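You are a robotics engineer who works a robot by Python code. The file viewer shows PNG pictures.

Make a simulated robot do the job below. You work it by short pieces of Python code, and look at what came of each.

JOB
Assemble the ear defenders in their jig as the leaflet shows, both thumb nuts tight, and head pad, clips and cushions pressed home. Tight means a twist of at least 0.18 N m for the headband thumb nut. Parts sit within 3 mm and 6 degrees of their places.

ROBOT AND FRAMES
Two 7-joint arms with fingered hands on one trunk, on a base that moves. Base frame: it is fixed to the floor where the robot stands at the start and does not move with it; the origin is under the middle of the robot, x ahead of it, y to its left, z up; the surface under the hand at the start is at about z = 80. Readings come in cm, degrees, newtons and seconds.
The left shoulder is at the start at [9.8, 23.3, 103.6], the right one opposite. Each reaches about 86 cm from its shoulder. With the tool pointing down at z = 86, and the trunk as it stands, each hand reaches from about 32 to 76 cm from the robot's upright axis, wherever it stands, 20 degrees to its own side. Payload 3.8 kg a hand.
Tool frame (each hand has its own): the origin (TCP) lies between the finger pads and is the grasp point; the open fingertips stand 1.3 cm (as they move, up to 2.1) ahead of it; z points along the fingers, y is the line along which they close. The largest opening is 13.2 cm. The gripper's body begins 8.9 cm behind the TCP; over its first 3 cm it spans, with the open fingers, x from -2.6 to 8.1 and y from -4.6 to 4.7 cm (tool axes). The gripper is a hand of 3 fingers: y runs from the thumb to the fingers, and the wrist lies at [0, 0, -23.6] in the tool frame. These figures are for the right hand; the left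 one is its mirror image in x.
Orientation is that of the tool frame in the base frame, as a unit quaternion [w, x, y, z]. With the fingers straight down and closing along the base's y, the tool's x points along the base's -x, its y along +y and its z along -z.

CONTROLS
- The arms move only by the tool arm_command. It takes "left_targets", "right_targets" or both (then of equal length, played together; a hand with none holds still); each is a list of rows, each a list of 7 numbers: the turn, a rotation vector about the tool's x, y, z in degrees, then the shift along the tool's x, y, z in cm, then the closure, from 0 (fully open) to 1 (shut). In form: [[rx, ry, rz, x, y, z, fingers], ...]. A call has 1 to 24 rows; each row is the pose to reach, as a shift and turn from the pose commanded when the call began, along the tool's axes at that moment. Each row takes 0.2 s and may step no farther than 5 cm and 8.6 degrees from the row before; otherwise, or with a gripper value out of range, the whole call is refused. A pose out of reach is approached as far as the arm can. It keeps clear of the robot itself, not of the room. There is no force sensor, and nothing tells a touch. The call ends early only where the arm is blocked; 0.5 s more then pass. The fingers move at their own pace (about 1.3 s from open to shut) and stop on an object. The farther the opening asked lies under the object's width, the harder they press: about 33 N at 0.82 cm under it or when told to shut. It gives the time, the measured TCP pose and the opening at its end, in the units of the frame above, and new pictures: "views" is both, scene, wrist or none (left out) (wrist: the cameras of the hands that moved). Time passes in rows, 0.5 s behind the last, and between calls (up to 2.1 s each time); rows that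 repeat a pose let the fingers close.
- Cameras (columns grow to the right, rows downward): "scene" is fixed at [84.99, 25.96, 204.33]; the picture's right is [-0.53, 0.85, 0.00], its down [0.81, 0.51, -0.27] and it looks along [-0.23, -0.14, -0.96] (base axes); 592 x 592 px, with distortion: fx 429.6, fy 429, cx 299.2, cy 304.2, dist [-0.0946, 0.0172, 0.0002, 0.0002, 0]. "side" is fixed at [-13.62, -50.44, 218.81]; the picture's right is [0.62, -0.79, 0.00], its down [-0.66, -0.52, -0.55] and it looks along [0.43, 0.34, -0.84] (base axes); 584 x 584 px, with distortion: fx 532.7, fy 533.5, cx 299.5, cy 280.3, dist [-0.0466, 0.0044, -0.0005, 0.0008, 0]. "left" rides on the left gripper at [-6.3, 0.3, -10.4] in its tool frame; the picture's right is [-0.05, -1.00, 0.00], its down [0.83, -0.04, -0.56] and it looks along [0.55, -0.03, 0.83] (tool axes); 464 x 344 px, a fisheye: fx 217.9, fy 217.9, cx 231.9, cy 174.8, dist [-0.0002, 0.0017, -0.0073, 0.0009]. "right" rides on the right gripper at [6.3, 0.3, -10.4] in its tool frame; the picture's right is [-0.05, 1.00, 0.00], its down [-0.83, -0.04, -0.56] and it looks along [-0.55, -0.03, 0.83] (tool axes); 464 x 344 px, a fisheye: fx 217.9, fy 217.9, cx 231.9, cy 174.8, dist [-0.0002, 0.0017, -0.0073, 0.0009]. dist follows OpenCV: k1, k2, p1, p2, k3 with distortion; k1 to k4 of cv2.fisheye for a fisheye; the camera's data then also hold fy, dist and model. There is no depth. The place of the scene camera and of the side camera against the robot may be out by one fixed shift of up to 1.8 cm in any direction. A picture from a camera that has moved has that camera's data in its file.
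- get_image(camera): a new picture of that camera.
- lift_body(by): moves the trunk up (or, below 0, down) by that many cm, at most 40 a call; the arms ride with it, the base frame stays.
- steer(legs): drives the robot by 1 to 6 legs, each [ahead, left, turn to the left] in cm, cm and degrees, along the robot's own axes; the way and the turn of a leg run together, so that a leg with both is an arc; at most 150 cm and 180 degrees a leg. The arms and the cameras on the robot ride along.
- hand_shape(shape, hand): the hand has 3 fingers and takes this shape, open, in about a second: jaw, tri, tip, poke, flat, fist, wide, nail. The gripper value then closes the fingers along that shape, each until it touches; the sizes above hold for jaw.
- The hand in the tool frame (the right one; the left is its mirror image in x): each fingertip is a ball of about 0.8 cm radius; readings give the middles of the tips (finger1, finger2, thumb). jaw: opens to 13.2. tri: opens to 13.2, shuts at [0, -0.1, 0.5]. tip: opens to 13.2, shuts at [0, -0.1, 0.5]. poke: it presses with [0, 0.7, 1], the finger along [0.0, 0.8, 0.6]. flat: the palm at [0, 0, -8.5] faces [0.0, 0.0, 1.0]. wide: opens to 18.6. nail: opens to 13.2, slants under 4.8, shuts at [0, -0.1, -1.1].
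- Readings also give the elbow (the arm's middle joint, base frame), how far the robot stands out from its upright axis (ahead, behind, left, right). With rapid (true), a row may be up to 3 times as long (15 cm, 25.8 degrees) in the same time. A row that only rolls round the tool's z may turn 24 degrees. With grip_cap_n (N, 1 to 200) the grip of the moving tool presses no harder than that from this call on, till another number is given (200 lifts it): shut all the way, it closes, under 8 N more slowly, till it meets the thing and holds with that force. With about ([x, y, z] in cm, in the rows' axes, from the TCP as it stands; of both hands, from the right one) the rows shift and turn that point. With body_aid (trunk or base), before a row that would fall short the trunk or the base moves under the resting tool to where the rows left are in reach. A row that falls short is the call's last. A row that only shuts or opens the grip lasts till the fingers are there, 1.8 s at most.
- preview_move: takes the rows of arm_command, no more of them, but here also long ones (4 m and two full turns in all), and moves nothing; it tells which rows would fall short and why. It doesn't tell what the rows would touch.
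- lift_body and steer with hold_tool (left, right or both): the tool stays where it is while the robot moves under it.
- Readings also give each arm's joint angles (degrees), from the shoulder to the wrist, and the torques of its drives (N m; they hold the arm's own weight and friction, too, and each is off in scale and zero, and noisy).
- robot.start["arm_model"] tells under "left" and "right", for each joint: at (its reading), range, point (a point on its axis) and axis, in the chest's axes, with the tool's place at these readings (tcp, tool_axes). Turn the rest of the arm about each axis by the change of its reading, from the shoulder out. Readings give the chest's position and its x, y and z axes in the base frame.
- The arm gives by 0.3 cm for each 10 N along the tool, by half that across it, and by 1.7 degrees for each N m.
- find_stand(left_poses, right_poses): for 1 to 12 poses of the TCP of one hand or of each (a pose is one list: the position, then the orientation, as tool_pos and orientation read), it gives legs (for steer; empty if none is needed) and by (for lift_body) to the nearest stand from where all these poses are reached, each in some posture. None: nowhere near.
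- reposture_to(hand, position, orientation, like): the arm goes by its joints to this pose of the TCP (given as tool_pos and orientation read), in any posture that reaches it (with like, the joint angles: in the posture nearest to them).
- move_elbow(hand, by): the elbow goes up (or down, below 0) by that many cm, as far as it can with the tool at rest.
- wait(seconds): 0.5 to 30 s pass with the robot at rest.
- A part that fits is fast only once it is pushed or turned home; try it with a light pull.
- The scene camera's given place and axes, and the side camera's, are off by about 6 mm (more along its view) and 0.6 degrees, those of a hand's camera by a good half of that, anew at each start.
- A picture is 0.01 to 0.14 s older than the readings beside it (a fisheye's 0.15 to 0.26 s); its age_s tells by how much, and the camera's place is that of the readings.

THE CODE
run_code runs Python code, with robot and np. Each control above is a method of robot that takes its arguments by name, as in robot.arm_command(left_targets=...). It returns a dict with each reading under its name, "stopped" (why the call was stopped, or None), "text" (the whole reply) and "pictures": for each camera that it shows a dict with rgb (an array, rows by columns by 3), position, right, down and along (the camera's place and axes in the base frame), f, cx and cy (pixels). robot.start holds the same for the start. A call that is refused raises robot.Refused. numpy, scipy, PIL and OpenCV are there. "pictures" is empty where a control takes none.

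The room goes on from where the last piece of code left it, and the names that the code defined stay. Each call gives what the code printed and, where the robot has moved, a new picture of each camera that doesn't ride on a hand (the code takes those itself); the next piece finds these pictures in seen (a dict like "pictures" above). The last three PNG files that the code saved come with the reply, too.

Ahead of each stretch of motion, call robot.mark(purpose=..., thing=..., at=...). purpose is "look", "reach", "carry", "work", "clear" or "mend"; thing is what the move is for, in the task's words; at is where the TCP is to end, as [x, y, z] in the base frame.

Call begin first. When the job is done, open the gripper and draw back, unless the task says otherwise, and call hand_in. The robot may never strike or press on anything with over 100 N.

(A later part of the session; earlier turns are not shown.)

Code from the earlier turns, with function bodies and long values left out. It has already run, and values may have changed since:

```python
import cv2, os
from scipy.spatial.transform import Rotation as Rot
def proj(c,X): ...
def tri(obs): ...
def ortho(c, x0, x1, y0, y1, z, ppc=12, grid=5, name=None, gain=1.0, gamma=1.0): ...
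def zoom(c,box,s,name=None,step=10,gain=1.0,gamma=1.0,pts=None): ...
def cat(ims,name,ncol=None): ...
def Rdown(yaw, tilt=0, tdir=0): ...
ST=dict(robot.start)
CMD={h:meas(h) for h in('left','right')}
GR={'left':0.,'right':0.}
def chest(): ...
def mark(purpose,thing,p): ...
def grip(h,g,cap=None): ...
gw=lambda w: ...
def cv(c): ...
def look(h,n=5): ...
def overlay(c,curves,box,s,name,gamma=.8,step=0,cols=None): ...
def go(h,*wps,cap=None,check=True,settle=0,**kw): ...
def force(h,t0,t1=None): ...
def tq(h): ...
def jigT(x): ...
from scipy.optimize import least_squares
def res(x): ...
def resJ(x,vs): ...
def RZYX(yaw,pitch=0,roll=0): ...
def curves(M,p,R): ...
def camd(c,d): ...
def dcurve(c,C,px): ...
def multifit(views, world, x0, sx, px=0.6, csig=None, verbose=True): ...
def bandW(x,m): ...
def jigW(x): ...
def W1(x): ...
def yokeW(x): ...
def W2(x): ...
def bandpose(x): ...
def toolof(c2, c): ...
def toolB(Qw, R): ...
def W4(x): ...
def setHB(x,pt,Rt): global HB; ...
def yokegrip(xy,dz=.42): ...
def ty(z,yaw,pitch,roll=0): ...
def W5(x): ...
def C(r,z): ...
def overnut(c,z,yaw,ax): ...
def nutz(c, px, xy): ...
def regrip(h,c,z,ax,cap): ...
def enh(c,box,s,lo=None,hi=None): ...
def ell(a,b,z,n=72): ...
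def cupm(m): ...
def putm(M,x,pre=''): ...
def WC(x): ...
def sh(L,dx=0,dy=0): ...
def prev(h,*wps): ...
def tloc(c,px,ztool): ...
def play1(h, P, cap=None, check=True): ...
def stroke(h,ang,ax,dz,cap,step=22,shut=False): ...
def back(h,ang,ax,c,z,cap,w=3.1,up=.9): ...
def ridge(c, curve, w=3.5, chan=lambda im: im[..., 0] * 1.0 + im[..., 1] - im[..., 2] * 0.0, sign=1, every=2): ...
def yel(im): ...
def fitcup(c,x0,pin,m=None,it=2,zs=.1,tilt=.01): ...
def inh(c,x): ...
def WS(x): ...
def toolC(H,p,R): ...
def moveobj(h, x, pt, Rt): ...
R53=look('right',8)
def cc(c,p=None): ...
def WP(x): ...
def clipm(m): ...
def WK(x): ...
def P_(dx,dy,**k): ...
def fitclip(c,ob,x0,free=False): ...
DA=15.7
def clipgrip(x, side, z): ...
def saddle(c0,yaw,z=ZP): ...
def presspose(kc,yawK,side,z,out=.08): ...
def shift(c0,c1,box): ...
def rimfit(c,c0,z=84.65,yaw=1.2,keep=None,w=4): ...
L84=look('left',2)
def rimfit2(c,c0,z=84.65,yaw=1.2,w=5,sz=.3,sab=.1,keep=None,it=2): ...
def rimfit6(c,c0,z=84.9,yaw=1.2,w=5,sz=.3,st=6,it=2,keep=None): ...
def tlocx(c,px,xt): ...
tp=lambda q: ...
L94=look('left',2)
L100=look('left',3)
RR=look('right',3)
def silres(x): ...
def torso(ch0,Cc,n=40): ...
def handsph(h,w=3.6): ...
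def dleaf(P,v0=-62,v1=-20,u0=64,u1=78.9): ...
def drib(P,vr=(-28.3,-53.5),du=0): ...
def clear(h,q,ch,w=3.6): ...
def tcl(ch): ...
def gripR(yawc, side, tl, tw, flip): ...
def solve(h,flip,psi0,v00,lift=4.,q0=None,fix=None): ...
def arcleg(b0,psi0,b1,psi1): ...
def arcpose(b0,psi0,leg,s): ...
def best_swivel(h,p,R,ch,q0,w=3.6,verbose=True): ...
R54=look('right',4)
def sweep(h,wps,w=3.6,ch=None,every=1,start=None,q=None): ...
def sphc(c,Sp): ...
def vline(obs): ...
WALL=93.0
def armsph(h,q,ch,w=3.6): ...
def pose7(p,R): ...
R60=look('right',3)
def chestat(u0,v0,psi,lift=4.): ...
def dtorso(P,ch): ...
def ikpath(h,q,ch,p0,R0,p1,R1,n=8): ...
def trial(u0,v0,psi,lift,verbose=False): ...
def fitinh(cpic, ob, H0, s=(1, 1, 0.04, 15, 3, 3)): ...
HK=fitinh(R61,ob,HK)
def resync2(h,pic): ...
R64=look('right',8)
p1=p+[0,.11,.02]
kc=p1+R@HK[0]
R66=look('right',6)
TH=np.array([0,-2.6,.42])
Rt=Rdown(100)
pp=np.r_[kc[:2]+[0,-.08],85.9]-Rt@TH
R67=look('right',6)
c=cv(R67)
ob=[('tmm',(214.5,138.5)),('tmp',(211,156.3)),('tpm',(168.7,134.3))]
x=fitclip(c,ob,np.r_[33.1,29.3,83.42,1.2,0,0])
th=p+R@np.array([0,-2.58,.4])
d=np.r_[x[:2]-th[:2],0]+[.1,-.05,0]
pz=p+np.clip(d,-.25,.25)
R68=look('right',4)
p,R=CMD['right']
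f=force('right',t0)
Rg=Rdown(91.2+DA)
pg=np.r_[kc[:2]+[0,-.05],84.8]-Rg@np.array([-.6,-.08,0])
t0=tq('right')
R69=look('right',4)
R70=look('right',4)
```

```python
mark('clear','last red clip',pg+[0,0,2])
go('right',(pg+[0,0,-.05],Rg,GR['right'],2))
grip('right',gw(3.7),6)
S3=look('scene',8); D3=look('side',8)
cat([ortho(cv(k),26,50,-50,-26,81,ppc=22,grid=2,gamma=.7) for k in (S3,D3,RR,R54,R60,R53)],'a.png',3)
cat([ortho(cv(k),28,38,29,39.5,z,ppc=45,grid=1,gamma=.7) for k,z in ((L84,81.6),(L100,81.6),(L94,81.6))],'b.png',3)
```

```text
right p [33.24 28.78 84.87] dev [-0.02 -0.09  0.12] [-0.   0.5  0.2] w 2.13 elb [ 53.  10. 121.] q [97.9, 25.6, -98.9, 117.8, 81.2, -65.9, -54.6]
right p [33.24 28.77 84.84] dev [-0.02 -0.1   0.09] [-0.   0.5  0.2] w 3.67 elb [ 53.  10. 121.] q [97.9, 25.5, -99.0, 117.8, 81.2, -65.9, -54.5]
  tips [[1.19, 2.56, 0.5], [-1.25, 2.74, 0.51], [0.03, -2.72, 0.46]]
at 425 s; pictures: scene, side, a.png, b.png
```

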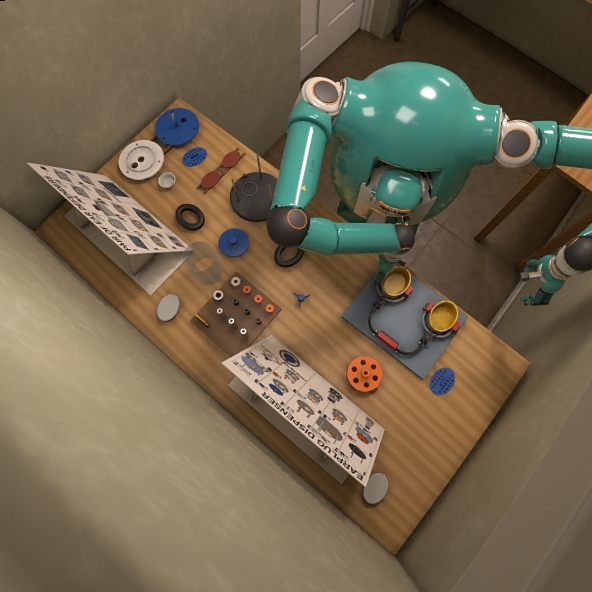

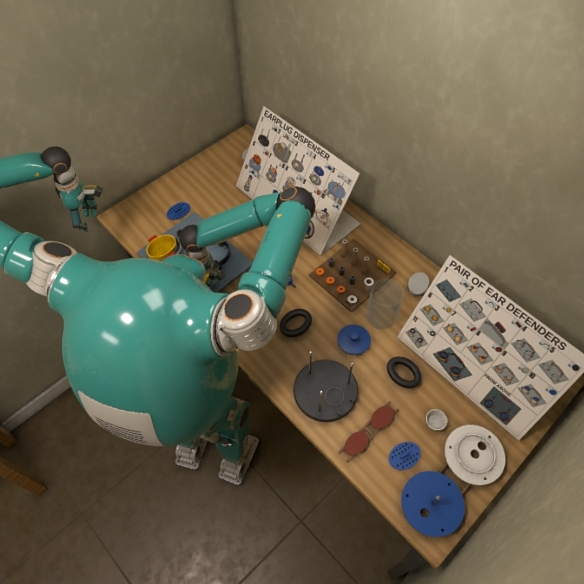

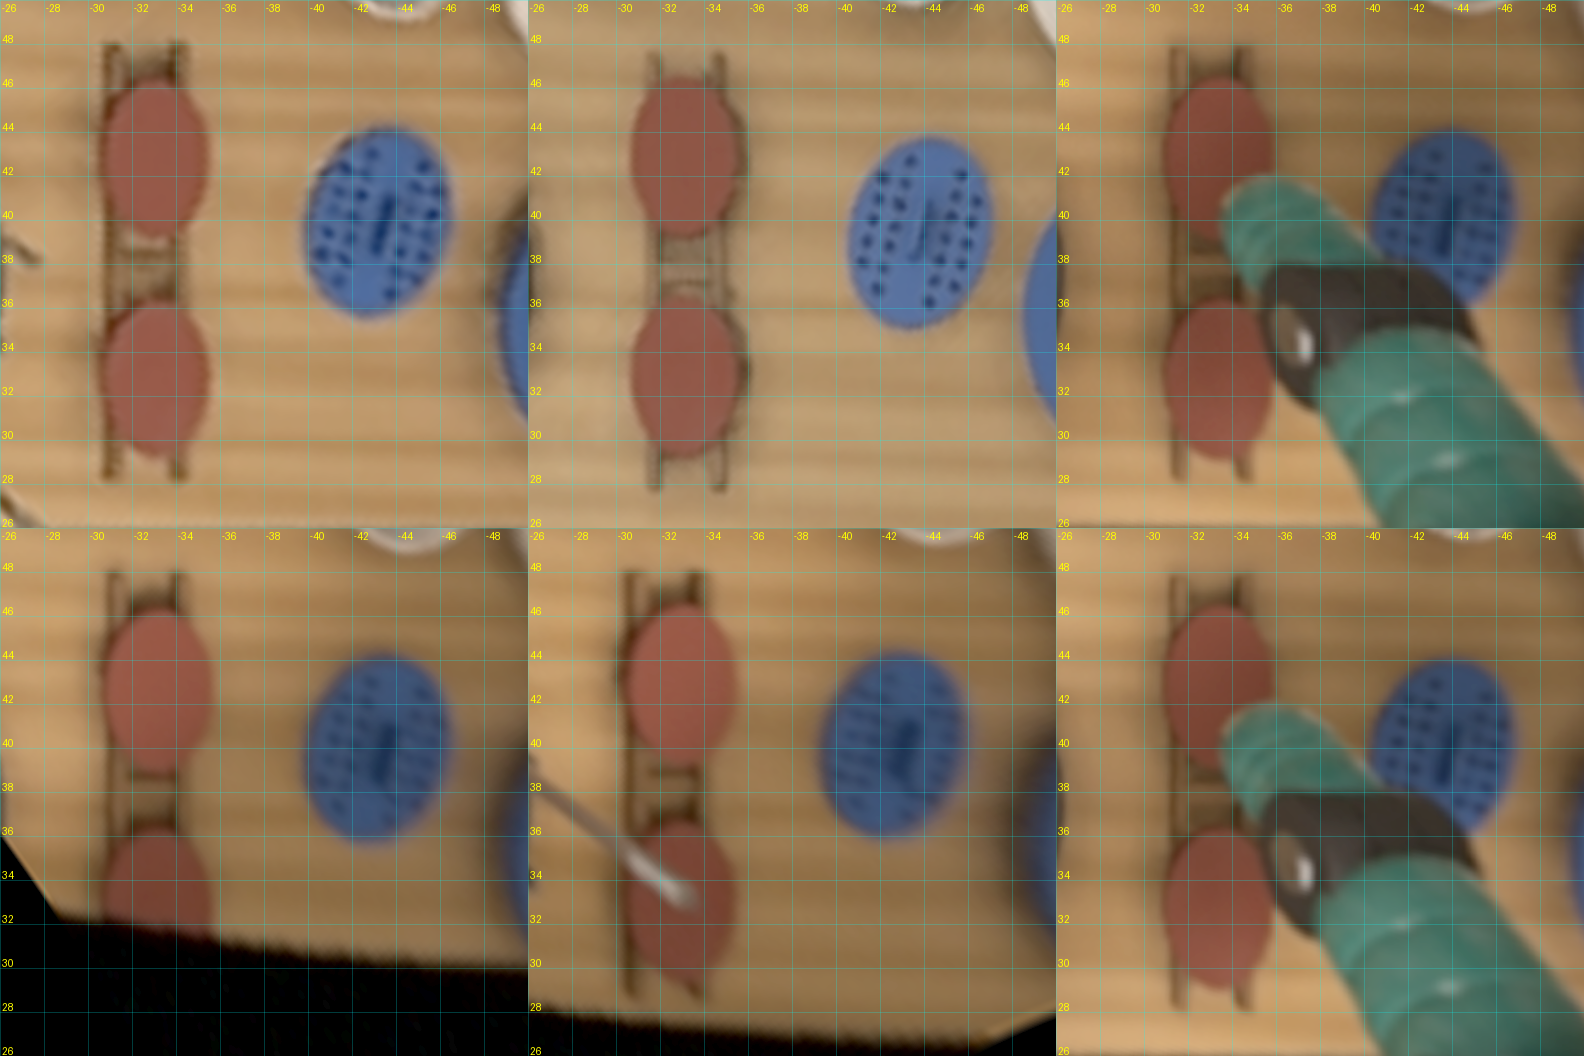

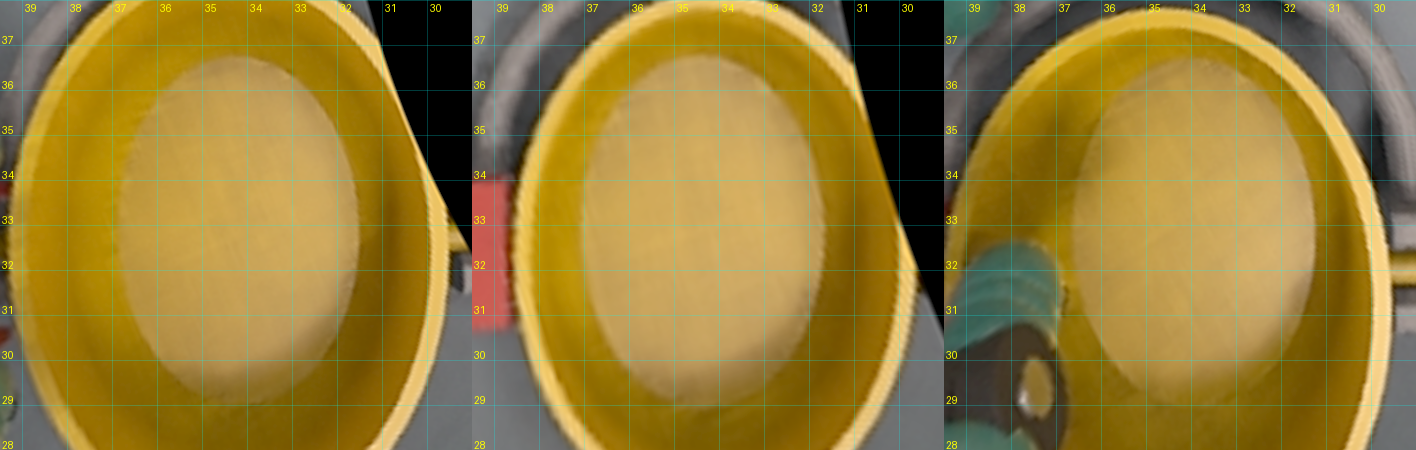

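```python
cS,cD=cv(S3),cv(D3)
cat([zoom(cS,np.array([220,145,295,225]),8,None,gamma=.6,step=10),zoom(cD,np.array([285,345,365,425]),8,None,gamma=.6,step=10)],'a.png')
Rd=Rdown(0); gd=gw(6.4)
wp=[(pg+[0,0,3],Rg,GR['right'],2.5),([45,20,91],Rdown(75),gd,4),([54,-5,92],Rdown(35),gd,4.5),([51,-30,91],Rdown(3),gd,4),([43,-33.1,86],Rd,gd,3)]
q=sweep('right',wp,w=6.4,every=2); print(prev('right',*wp))
print(prev('right',*wp,([33,-33.1,86],Rd,gd,3),([33,-33.1,81.4],Rd,gd,3)))
```

```text
[33.3 28.9 86.3] [ 99.  27. -97. 119.  83. -66. -55.] 0.0 el [ 53.  10. 122.] {'leafF': 37.7, 'leafH': 52.2, 'rib': 49.6, 'wall': 34.7, 'rwall': 57.1}
[35.6 27.5 89.3] [101.  33. -95. 122.  87. -68. -49.] 0.0 el [ 54.   7. 124.] {'leafF': 35.8, 'leafH': 51.3, 'rib': 48.0, 'wall': 33.4, 'rwall': 57.1}
[43.  22.1 90.7] [100.  50. -97. 126.  89. -67. -47.] 0.0 el [ 56.  -2. 126.] {'leafF': 30.1, 'leafH': 44.5, 'rib': 42.9, 'wall': 31.0, 'rwall': 57.1}
[47.6 15.7 91.3] [ 98.  65. -99. 130.  89. -66. -44.] 0.0 el [ 55. -11. 127.] {'leafF': 27.0, 'leafH': 36.0, 'rib': 37.1, 'wall': 31.1, 'rwall': 51.6}
[51.5  7.1 91.8] [  96.   83. -102.  133.   89.  -65.  -46.] 0.0 el [ 52. -20. 128.] {'leafF': 27.4, 'leafH': 26.3, 'rib': 29.6, 'wall': 34.2, 'rwall': 42.1}
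[53.8 -2.  92. ] [  94.  100. -105.  133.   89.  -65.  -51.] 0.0 el [ 46. -28. 128.] {'leafF': 27.6, 'leafH': 17.6, 'rib': 21.9, 'wall': 34.0, 'rwall': 34.4}
[ 53.9 -10.7  92. ] [  91.  115. -107.  132.   90.  -64.  -57.] 0.0 el [ 39. -33. 129.] {'leafF': 24.3, 'leafH': 13.0, 'rib': 13.8, 'wall': 34.9, 'rwall': 29.3}
[ 53.1 -20.   91.7] [  89.  129. -111.  127.   93.  -62.  -67.] 0.0 el [ 31. -35. 129.] {'leafF': 23.2, 'leafH': 12.8, 'rib': 7.8, 'wall': 36.1, 'rwall': 25.9}
[ 51.9 -27.6  91.3] [  87.  136. -114.  121.   96.  -60.  -73.] 0.0 el [ 27. -36. 129.] {'leafF': 24.1, 'leafH': 14.3, 'rib': 5.2, 'wall': 37.5, 'rwall': 24.6}
[ 49.7 -31.2  90.3] [  86.  140. -118.  118.   97.  -58.  -75.] 0.0 el [ 25. -36. 130.] {'leafF': 25.4, 'leafH': 15.3, 'rib': 5.6, 'wall': 39.6, 'rwall': 24.3}
[ 44.4 -33.   86.9] [  84.  145. -127.  121.   92.  -50.  -76.] 0.0 el [ 22. -36. 130.] {'leafF': 28.4, 'leafH': 18.5, 'rib': 6.3, 'wall': 45.0, 'rwall': 24.2}
every row is in reach
every row is in reach
at 425 s; pictures: scene, side, a.png
```

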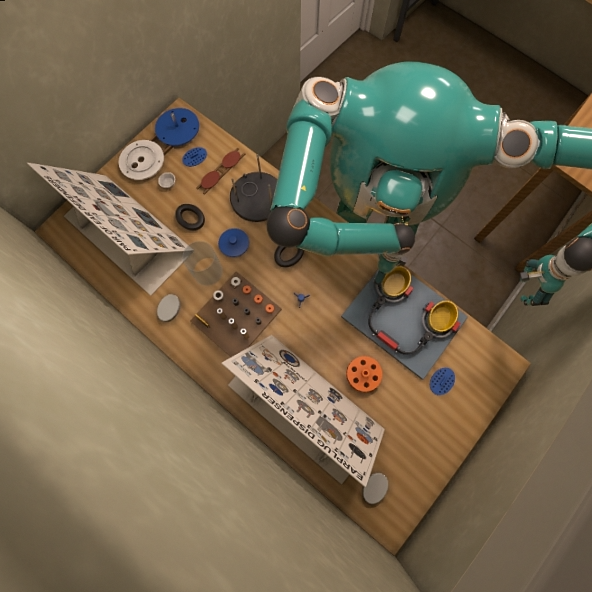

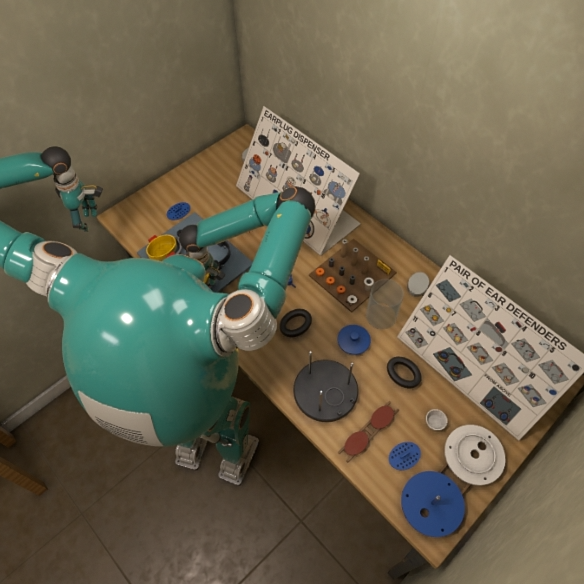

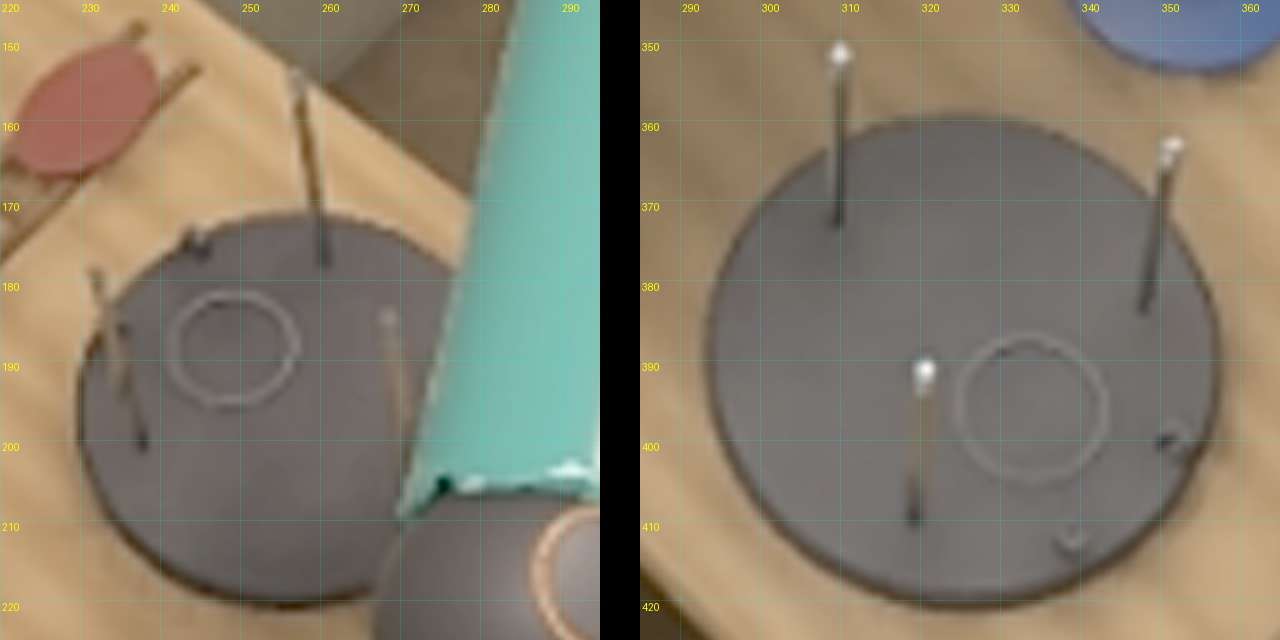

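```python
RODS=[tri([(cS,a),(cD,b)])[0] for a,b in (((257,154),(320.6,391)),((232,178.3),(351.6,363)),((268.6,184.4),(310,351.5)))]; print(np.round(RODS,1))
def drods(P):
    out=99
    for r_ in RODS: out=min(out,(np.hypot(np.hypot(P[:,0]-r_[0],P[:,1]-r_[1]),np.maximum(0,P[:,2]-r_[2]))-P[:,3]-.3).min())
    out=min(out,(np.hypot(np.maximum(0,np.hypot(P[:,0]-66.3,P[:,1]+12)-4.3),np.maximum(0,P[:,2]-93))-P[:,3]).min())
    return out
_clear=clear
def clear(h,q,ch,w=3.6):
    A_,F_,U_,p,R=armsph(h,q,ch,w); allp=np.r_[A_,F_,U_]
    return dict(leaf1=min(dleaf(allp).min(),drib(A_).min()),leaf2=dleaf(allp,16,58.3,68.3,83.5).min(),rods=drods(allp),wall=(WALL-allp[:,0]-allp[:,3]).min(),side=min((allp[:,1]-allp[:,3]+67).min(),(82.3-allp[:,1]-allp[:,3]).min()),torso=dtorso(np.r_[A_,F_],ch))
q=sweep('right',wp+[([33,-33.1,86],Rd,gd,3),([33,-33.1,81.4],Rd,gd,3)],w=6.4,every=2)
```

```text
[[ 32.  -20.4  94.9]
 [ 42.8 -20.5  94.9]
 [ 37.5 -11.   94.9]]
[33.3 28.9 86.3] [ 99.  27. -97. 119.  83. -66. -55.] 0.0 el [ 53.  10. 122.] {'leaf1': 37.7, 'leaf2': 28.9, 'rods': 23.2, 'wall': 34.7, 'side': 49.7, 'torso': 4.7}
[35.6 27.5 89.3] [101.  33. -95. 122.  87. -68. -49.] 0.0 el [ 54.   7. 124.] {'leaf1': 35.8, 'leaf2': 28.6, 'rods': 23.4, 'wall': 33.5, 'side': 51.2, 'torso': 5.5}
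[43.  22.2 90.7] [100.  50. -97. 126.  89. -67. -47.] 0.0 el [ 56.  -2. 126.] {'leaf1': 30.1, 'leaf2': 22.6, 'rods': 23.1, 'wall': 31.0, 'side': 56.5, 'torso': 10.2}
[47.6 15.8 91.3] [ 98.  65. -99. 130.  89. -66. -44.] 0.0 el [ 55. -11. 127.] {'leaf1': 27.0, 'leaf2': 19.2, 'rods': 21.1, 'wall': 31.1, 'side': 51.7, 'torso': 13.6}
[51.5  7.2 91.8] [  96.   82. -102.  133.   89.  -65.  -46.] 0.0 el [ 52. -20. 128.] {'leaf1': 26.4, 'leaf2': 19.7, 'rods': 13.4, 'wall': 34.2, 'side': 42.2, 'torso': 17.5}
[53.8 -1.9 92. ] [  94.  100. -105.  133.   89.  -65.  -51.] 0.0 el [ 46. -28. 128.] {'leaf1': 17.7, 'leaf2': 23.2, 'rods': 5.6, 'wall': 34.0, 'side': 34.5, 'torso': 21.6}
[ 53.9 -10.5  92. ] [  91.  115. -107.  132.   90.  -64.  -57.] 0.0 el [ 39. -33. 129.] {'leaf1': 13.1, 'leaf2': 28.2, 'rods': 5.0, 'wall': 34.8, 'side': 29.4, 'torso': 24.9}
[ 53.1 -19.9  91.7] [  89.  128. -110.  128.   93.  -62.  -67.] 0.0 el [ 32. -35. 129.] {'leaf1': 7.8, 'leaf2': 35.2, 'rods': 6.5, 'wall': 36.0, 'side': 25.9, 'torso': 29.0}
[ 51.9 -27.5  91.3] [  87.  136. -114.  121.   96.  -60.  -73.] 0.0 el [ 27. -36. 129.] {'leaf1': 5.2, 'leaf2': 41.5, 'rods': 5.3, 'wall': 37.4, 'side': 24.6, 'torso': 32.9}
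[ 49.7 -31.2  90. ] [  86.  140. -118.  118.   97.  -57.  -74.] 0.0 el [ 25. -36. 130.] {'leaf1': 5.6, 'leaf2': 45.1, 'rods': 5.3, 'wall': 39.6, 'side': 24.3, 'torso': 34.0}
[ 44.4 -33.   86.3] [  84.  144. -128.  121.   91.  -48.  -75.] 0.0 el [ 22. -36. 130.] {'leaf1': 6.3, 'leaf2': 48.0, 'rods': 4.7, 'wall': 45.0, 'side': 24.2, 'torso': 32.1}
[ 37.6 -33.1  86. ] [  66.  147. -127.  129.   91.  -33.  -77.] 0.0 el [ 21. -34. 135.] {'leaf1': 6.4, 'leaf2': 51.5, 'rods': 5.8, 'wall': 51.7, 'side': 26.2, 'torso': 27.9}
[ 33.  -33.1  86. ] [  54.  147. -129.  133.   90.  -21.  -79.] 0.0 el [ 22. -32. 137.] {'leaf1': 6.4, 'leaf2': 54.2, 'rods': 4.8, 'wall': 56.3, 'side': 26.6, 'torso': 25.3}
[ 33.  -33.1  81.4] [  66.  141. -142.  129.   73.  -19.  -63.] 0.0 el [ 24. -35. 133.] {'leaf1': 6.4, 'leaf2': 53.5, 'rods': 4.8, 'wall': 56.3, 'side': 25.5, 'torso': 26.2}
at 425 s; pictures: none, as the robot has not moved
```

```python
mark('reach','first damper',[43,-33.1,81.5])
wp[-1]=([43,-33.1,85],Rd,gd,2.5)
go('right',*wp,settle=3)
R71=look('right',8); c=cv(R71)
zoom(c,np.array([100,0,380,230]),3.6,'a.png',gamma=.7,step=20)
ortho(c,27,49,-40,-26,81.0,ppc=40,grid=1,gamma=.7,name='b.png')
```

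```text
right p [ 42.88 -33.09  85.6 ] dev [-0.12  0.01  0.6 ] [-0.  -0.2 -0.1] w 6.38 elb [ 27. -34. 135.] q [60.3, 137.6, -119.2, 123.2, 99.3, -30.8, -76.7]
at 431 s; pictures: scene, side, a.png, b.png
```

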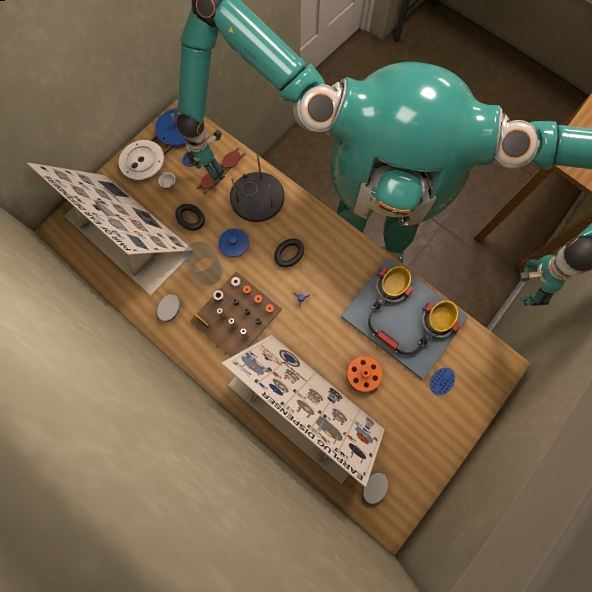

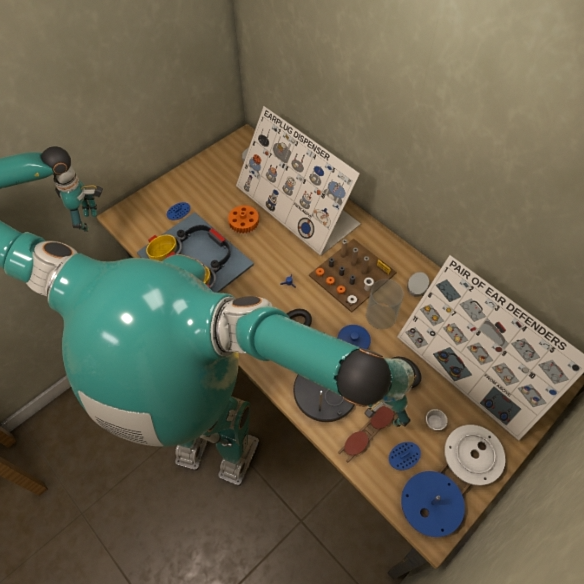

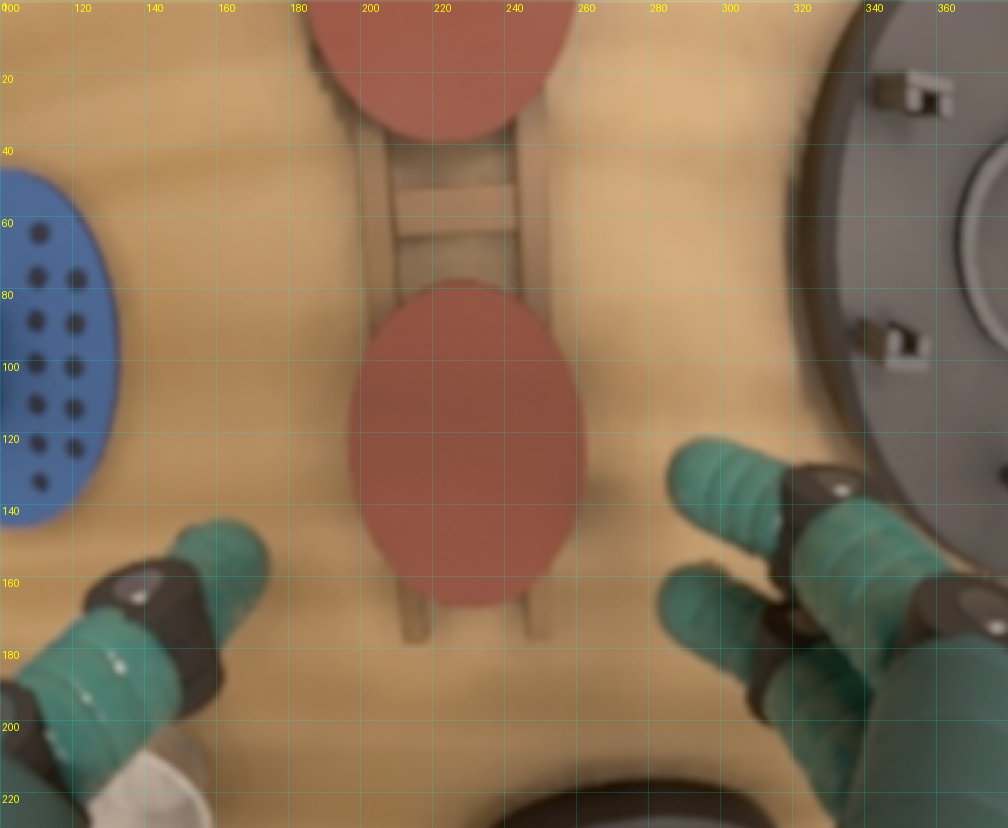

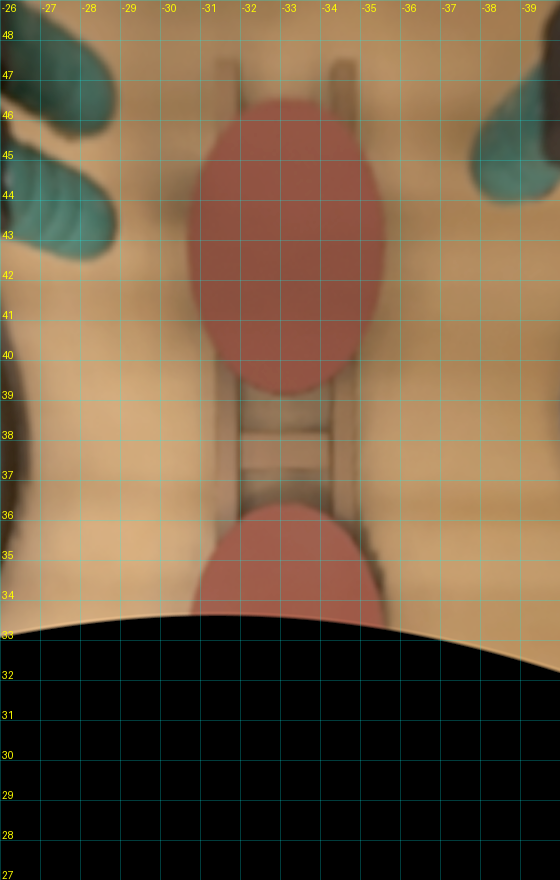

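```python
def recal(h,pics):
    def f(z):
        Rr=Rot.from_rotvec(np.radians(z[3:])).as_matrix(); out=[]
        for k in pics:
            p0,R0_=k['cmd']; pe=Rr@(p0-CMD[h][0])+CMD[h][0]+z[:3]
            for m in (k['tool'],k['read']): out+=list((m[0]-pe)/.1)+list(np.degrees(Rot.from_matrix(m[1]@(Rr@R0_).T).as_rotvec())/.35)
        return out
    z=least_squares(f,np.zeros(6)).x; Rr=Rot.from_rotvec(np.radians(z[3:])).as_matrix(); c0=CMD[h][0].copy()
    for k in pics: k['cmd']=(Rr@(k['cmd'][0]-c0)+c0+z[:3],Rr@k['cmd'][1])
    CMD[h]=(c0+z[:3],Rr@CMD[h][1]); print('recal',z.round(2))
RP=[R64,R66,R67,R71]; recal('right',RP)
def edgepts(c,curve,chan,w=4,thr=6,every=1):
    # strongest step of chan across a closed projected curve (inside is high)
    uv=proj(c,curve); cen=uv.mean(0); t=np.gradient(uv,axis=0); n=np.c_[-t[:,1],t[:,0]]; n/=np.linalg.norm(n,axis=1)[:,None]+1e-9
    n*=np.sign(((uv-cen)*n).sum(1))[:,None]
    im=chan(c['rgb'].astype(np.float32)).astype(np.float32); s=np.arange(-w,w+.01,.25); out=[]
    for q,m in list(zip(uv,n))[::every]:
        P=q+s[:,None]*m
        if P.min()<2 or P[:,0].max()>im.shape[1]-3 or P[:,1].max()>im.shape[0]-3: continue
        v=cv2.remap(im,P[:,0].astype(np.float32)[None],P[:,1].astype(np.float32)[None],cv2.INTER_CUBIC)[0]
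        d=v[:-6]-v[6:]; i=d.argmax()
        if 0<i<len(d)-1 and d[i]>thr: out.append(tuple(P[i+3]))
    return out
redch=lambda im:100*(im[...,0]-im[...,1])/(im[...,0]+im[...,1]+20)
def ovalfit(cams,x0,sx,chan,w=4,thr=3,keep=None,it=2,csig=None,tilt=False):
    wf=lambda x:dict(o=ell(x[4],x[5],0)@RZYX(x[3],*(x[6:8] if len(x)>6 else (0,0))).T+x[:3]); x=np.array(x0,float)
    for i in range(it):
        V=[]
        for c_ in cams:
            pts=edgepts(c_,wf(x)['o'],chan,w if i==0 else 3,thr)
            if keep: pts=[q for q in pts if keep(c_,q)]
            V.append((c_,[('o',q) for q in pts]))
        x=multifit(V,wf,x0,sx,csig=csig or [[1e-3]*6]*len(cams),verbose=False)[0]
    print('oval',x.round(2),[len(v[1]) for v in V]); return x,wf(x)['o']
for cc_ in (cS,cD): ovalfit([cc_],[42.9,-33.1,81.1,0,3.65,2.45],[1,1,.01,5,.3,.3],redch,w=3)
xd,cu=ovalfit([c],[42.85,-33.15,81.2,0,3.65,2.45],[1,1,.01,5,.3,.3],redch)
overlay(c,[cu],np.array([170,60,290,180]),6,'a.png')
Rk=Rdown(xd[3]); pk=np.r_[xd[:2],81.75]+Rk@np.array([0,.05,0])
go('right',(pk+[0,0,1.5],Rk,gd,2),(pk,Rk,gd,1.2),settle=2)
R72=look('right',8); c2=cv(R72)
zoom(c2,np.array([130,80,330,230]),5,'b.png',gamma=.7,step=20)
```

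```text
recal [-0.09 -0.15  0.46 -0.35 -0.16 -0.06]
oval [ 42.97 -32.9   81.1    2.2    3.77   2.54] [72]
oval [ 42.78 -33.2   81.1    0.17   3.74   2.51] [73]
oval [ 42.76 -33.15  81.2   -0.35   3.68   2.43] [73]
right p [ 42.75 -32.91  81.87] dev [-0.01  0.2   0.12] [-0.1 -0.3  0.1] w 6.38 elb [ 31. -34. 133.] q [59.0, 130.0, -124.1, 120.7, 94.5, -22.9, -70.1]
at 433 s; pictures: scene, side, a.png, b.png
```

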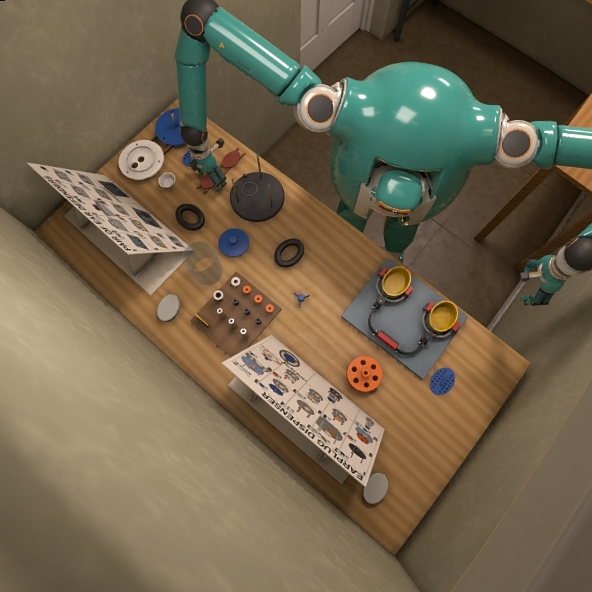

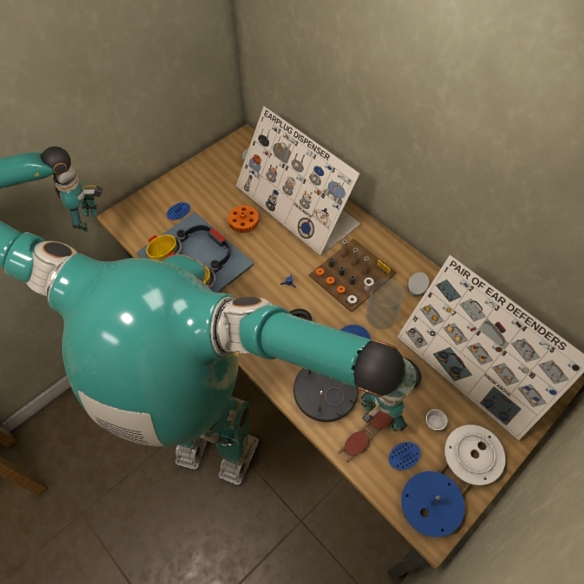

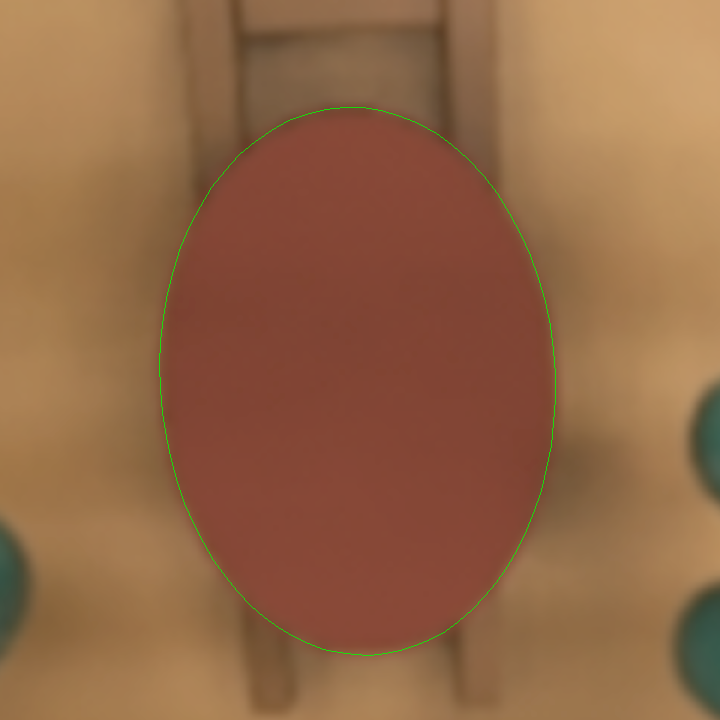

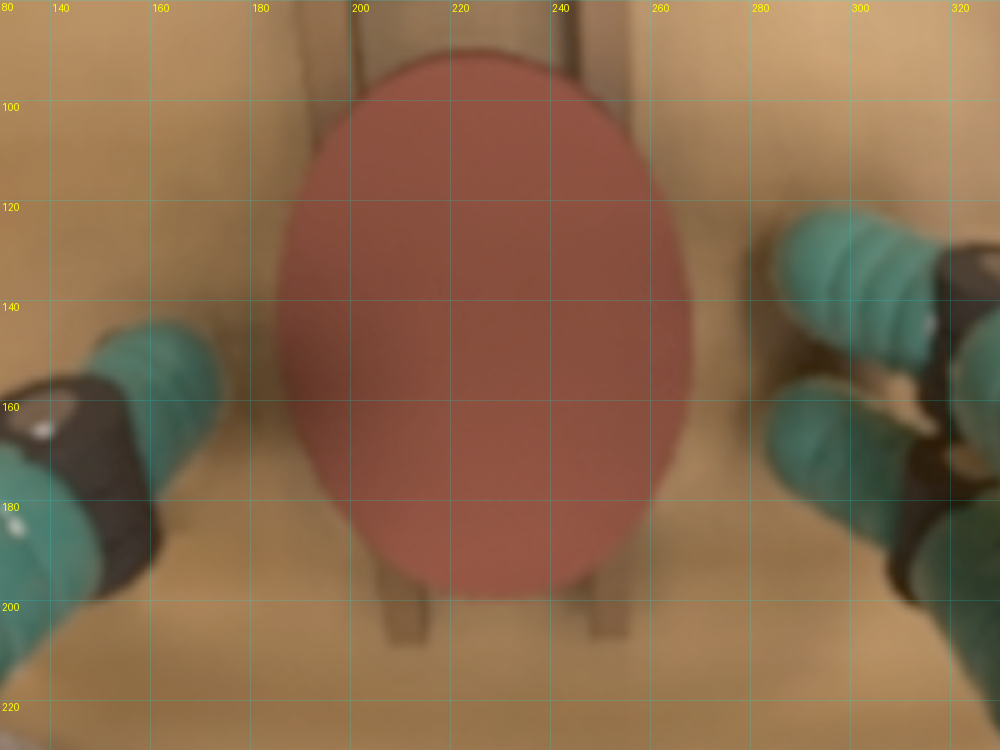

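```python
x1_,_=ovalfit([c2],[42.76,-33.15,81.2,0,3.68,2.43],[1,1,.01,5,.3,.3],redch)
x2_,_=ovalfit([c,c2],[42.76,-33.15,81.2,0,3.68,2.43],[1,1,1,5,.3,.3],redch,csig=[[.08]*3+[.2]*3]*2)
x3_,_=ovalfit([c2],[42.76,-33.15,81.2,0,3.7,2.46],[1,1,1,5,.001,.001],redch)
print(R71['tool'][0],R71['read'][0],R72['tool'][0],R72['read'][0],CMD['right'][0])
for x_ in (x1_,x2_,x3_): print(inh(R72,np.r_[x_[:4],0,0])[0].round(2))
print(ST['right_fingertips'])
```

```text
oval [ 42.76 -33.24  81.2   -0.39   3.7    2.43] [73]
oval [ 42.7  -33.2   81.32  -0.31   3.66   2.41] [73, 73]
oval [ 42.79 -33.25  81.15  -0.49   3.7    2.46] [73]
[ 42.87094063 -33.12904901  85.53142026] [ 42.87760136 -33.09226197  85.6       ] [ 42.81081002 -33.09043788  81.78225051] [ 42.75029038 -32.90843619  81.87      ] [ 42.76133784 -33.1044118   81.75      ]
[ 0.05 -0.15  0.58]
[ 0.11 -0.11  0.47]
[ 0.03 -0.16  0.64]
[[1.15, 3.99, 0.46], [-1.2, 3.95, 0.48], [0.08, -4.13, 0.47]]
at 433 s; pictures: none, as the robot has not moved
```

```python
p,R=CMD['right']; p1=p+R@np.array([.05,-.1,.1])
go('right',(p1,R,gd,1))
grip('right',gw(3.8),7)
mark('carry','first damper into the left cup',[32.4,51,86.2])
go('right',(p1+[0,0,1],R,GR['right'],1),(p1+[1,0,4],R,GR['right'],2.5),settle=2)
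R73=look('right',8); c=cv(R73); print(ST['right_fingertips'])
zoom(c,np.array([130,80,330,230]),5,'b.png',gamma=.7,step=20)
```

```text
right p [ 42.66 -33.16  81.67] dev [-0.06  0.04  0.02] [-0.1 -0.2 -0. ] w 6.38 elb [ 30. -34. 133.] q [58.9, 129.9, -124.4, 120.6, 94.6, -22.5, -70.4]
right p [ 42.66 -33.18  81.68] dev [-0.05  0.02  0.03] [-0.1 -0.2 -0. ] w 4.38 elb [ 30. -34. 133.] q [58.9, 129.9, -124.5, 120.6, 94.6, -22.5, -70.4]
  tips [[1.24, 2.95, 0.46], [-1.2, 3.07, 0.49], [0.05, -3.03, 0.41]]
right p [ 43.68 -33.1   85.63] dev [-0.03  0.1  -0.02] [-0.4  0.3  0.1] w 4.32 elb [ 28. -34. 134.] q [60.0, 136.5, -118.0, 121.6, 102.1, -31.6, -78.0]
[[1.21, 2.91, 0.52], [-1.2, 3.07, 0.49], [0.05, -3.03, 0.41]]
at 437 s; pictures: scene, side, b.png
```

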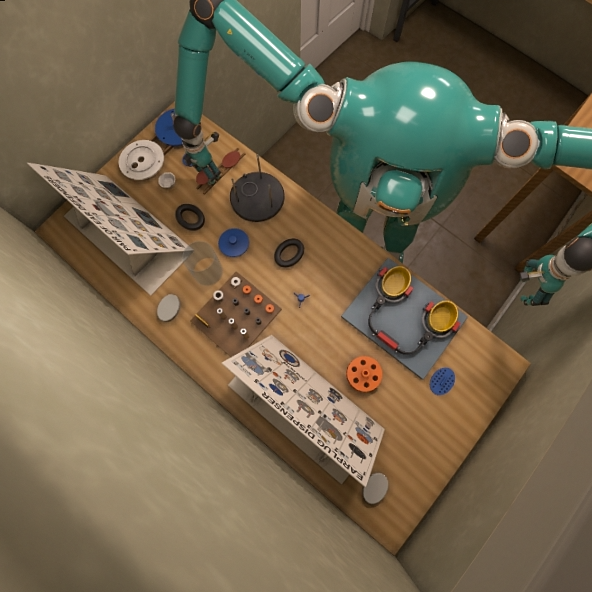

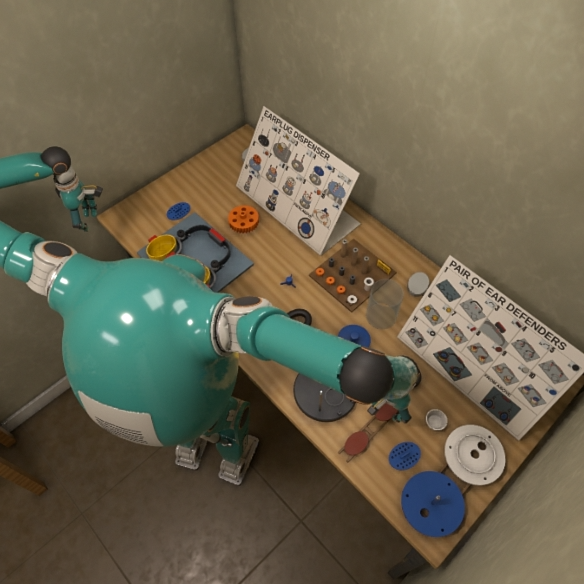

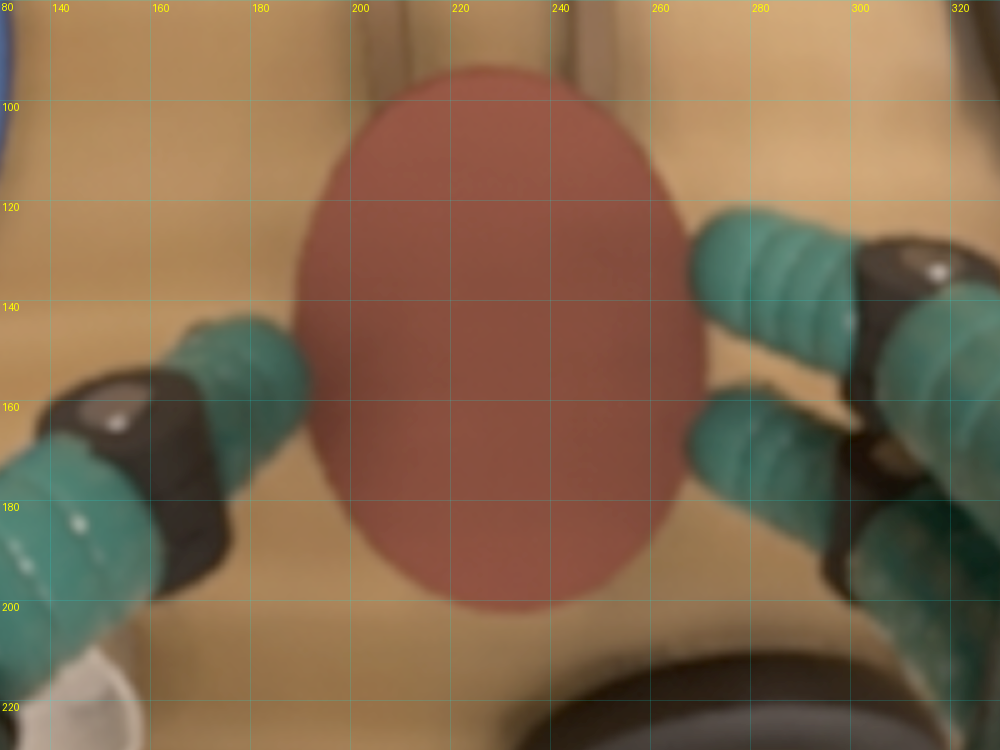

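```python
def ovalinh(pic,a,b,z0,chan,sz=.3,**kw):
    p,R=pic['tool']; yaw=np.degrees(np.arctan2(R[1,1],R[0,1]))-90
    x,cu=ovalfit([cv(pic)],np.r_[p+R@[0,0,z0],yaw,a,b],[1,1,sz,10,.001,.001],chan,**kw); H_=inh(pic,np.r_[x[:4],0,0]); print('in hand',H_[0].round(2),round(x[3]-yaw,2)); return H_[0],x[3]-yaw
HD=ovalinh(R73,3.68,2.43,.5,redch)
g=GR['right']; Rl=Rdown(1.2-HD[1]); ph=np.array([32.5,51.0,86.8])-Rl@HD[0]
wp=[([51,-30,91],Rl,g,3.5),([54,-5,92],Rl,g,4.5),([47,25,91.5],Rl,g,4.5),(ph+[1.5,-3,2],Rl,g,4),(ph,Rl,g,1.5)]
q=sweep('right',wp,w=4.4,every=3)
def dhands(qr,ql=None,wr=4.4,wl=3.6):
    ch=chest(); a=np.concatenate(armsph('right',qr,ch,wr)[:3]); b=np.concatenate(armsph('left',ST['left_joint angles'] if ql is None else ql,ch,wl)[:3])
    return (np.linalg.norm(a[:,None,:3]-b[None,:,:3],axis=2)-a[:,None,3]-b[None,:,3]).min()
print(dhands(q),prev('right',*wp))
```

```text
oval [ 43.91 -33.15  85.04   0.18   3.68   2.43] [72]
in hand [-0.13  0.03  0.54] 0.56
[ 45.4 -33.   86.9] [  61.  137. -114.  121.  103.  -36.  -78.] 0.0 el [ 27. -34. 134.] {'leaf1': 6.3, 'leaf2': 48.2, 'rods': 5.3, 'wall': 44.0, 'side': 26.4, 'torso': 32.9}
[ 51.4 -29.   91.2] [  63.  134. -100.  120.  105.  -49.  -71.] 0.0 el [ 29. -34. 134.] {'leaf1': 5.2, 'leaf2': 43.1, 'rods': 6.1, 'wall': 37.9, 'side': 26.6, 'torso': 33.6}
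[ 53.4 -17.4  91.8] [ 66. 124. -89. 130.  96. -56. -44.] 0.0 el [ 34. -34. 132.] {'leaf1': 8.9, 'leaf2': 32.6, 'rods': 6.3, 'wall': 36.0, 'side': 27.9, 'torso': 27.3}
[54.  -3.7 92. ] [ 72. 103. -82. 133.  90. -67. -15.] 0.0 el [ 44. -30. 127.] {'leaf1': 18.4, 'leaf2': 22.4, 'rods': 7.6, 'wall': 35.4, 'side': 32.7, 'torso': 21.3}
[52.1  8.6 91.9] [ 79.  80. -80. 130.  88. -75.   6.] 0.0 el [ 53. -20. 123.] {'leaf1': 24.3, 'leaf2': 18.1, 'rods': 15.4, 'wall': 33.4, 'side': 41.9, 'torso': 16.8}
[48.6 20.5 91.6] [ 85.  57. -80. 121.  87. -80.  21.] 0.0 el [ 56.  -8. 121.] {'leaf1': 23.8, 'leaf2': 20.6, 'rods': 20.5, 'wall': 30.0, 'side': 54.4, 'torso': 14.2}
[44.1 31.4 91.2] [ 90.  36. -80. 106.  87. -82.  27.] 0.0 el [ 55.   4. 119.] {'leaf1': 31.1, 'leaf2': 24.3, 'rods': 21.4, 'wall': 31.4, 'side': 43.8, 'torso': 14.3}
[37.7 41.9 90.4] [ 94.  15. -80.  86.  87. -82.  29.] 0.0 el [ 50.  15. 118.] {'leaf1': 41.8, 'leaf2': 28.8, 'rods': 22.7, 'wall': 37.1, 'side': 33.3, 'torso': 16.4}
[33.6 48.6 89.1] [ 97.  -0. -80.  67.  88. -82.  25.] 0.0 el [ 43.  21. 117.] {'leaf1': 48.0, 'leaf2': 33.5, 'rods': 23.5, 'wall': 43.1, 'side': 26.7, 'torso': 17.4}
[32.4 51.  87.3] [ 96.  -7. -81.  57.  88. -81.  21.] 0.0 el [ 40.  23. 116.] {'leaf1': 49.5, 'leaf2': 34.4, 'rods': 23.6, 'wall': 46.0, 'side': 24.3, 'torso': 15.6}
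6.297336686059076 every row is in reach
at 437 s; pictures: scene, side
```

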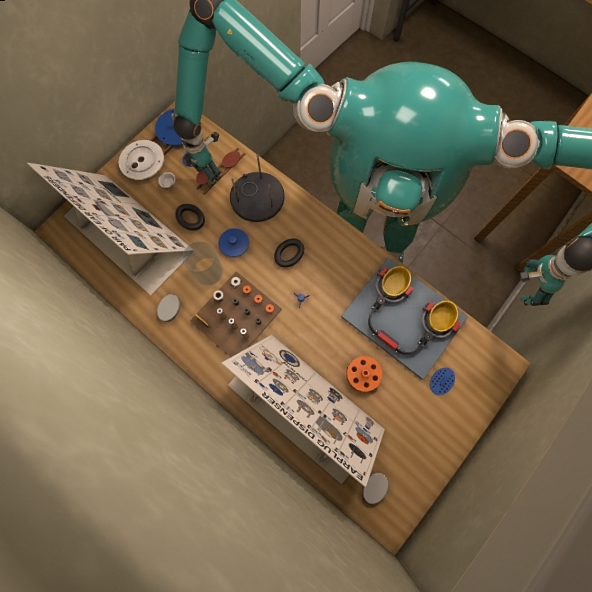

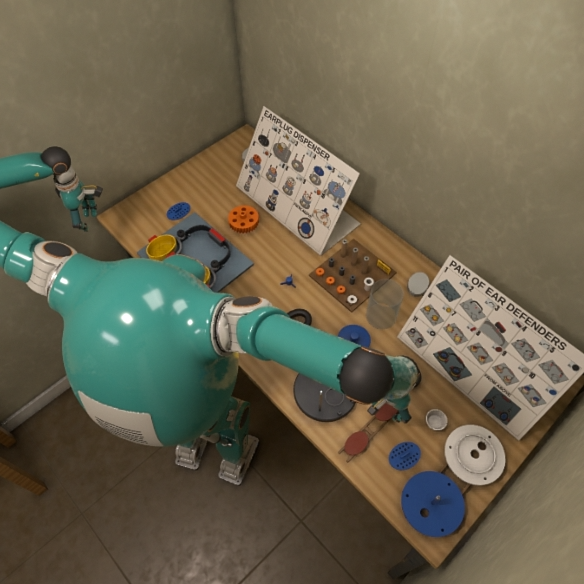

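```python
go('right',*wp,settle=3)
R74=look('right',8); c=cv(R74); RP+=[R72,R73,R74]; recal('right',RP)
HD=ovalinh(R74,3.68,2.43,.54,redch,sz=.05)
xcu,cu,pts=rimfit2(c,[32.5,51.0],z=84.85,sz=.15,sab=.01); print(xcu.round(2),len(pts))
overlay(c,[cu],np.array([130,50,330,230]),5,'a.png',gamma=.7)
L102=look('left',4); zoom(cv(L102),np.array([0,0,464,344]),2,'b.png',gamma=.7,step=0)
```

```text
right p [32.44 51.03 87.24] dev [ 0.07  0.06 -0.1 ] [-0.3  0.   0.1] w 4.21 elb [ 40.  22. 115.] q [95.0, -7.2, -79.4, 56.8, 85.5, -81.4, 20.9]
recal [ 0.02  0.03 -0.03 -0.01 -0.04 -0.01]
oval [32.52 50.9  86.74  3.84  3.68  2.43] [64]
in hand [-0.1  -0.04  0.42] 3.17
[32.44 51.04 84.82  1.41  4.82  3.62] 31
at 444 s; pictures: scene, side, a.png, b.png
```

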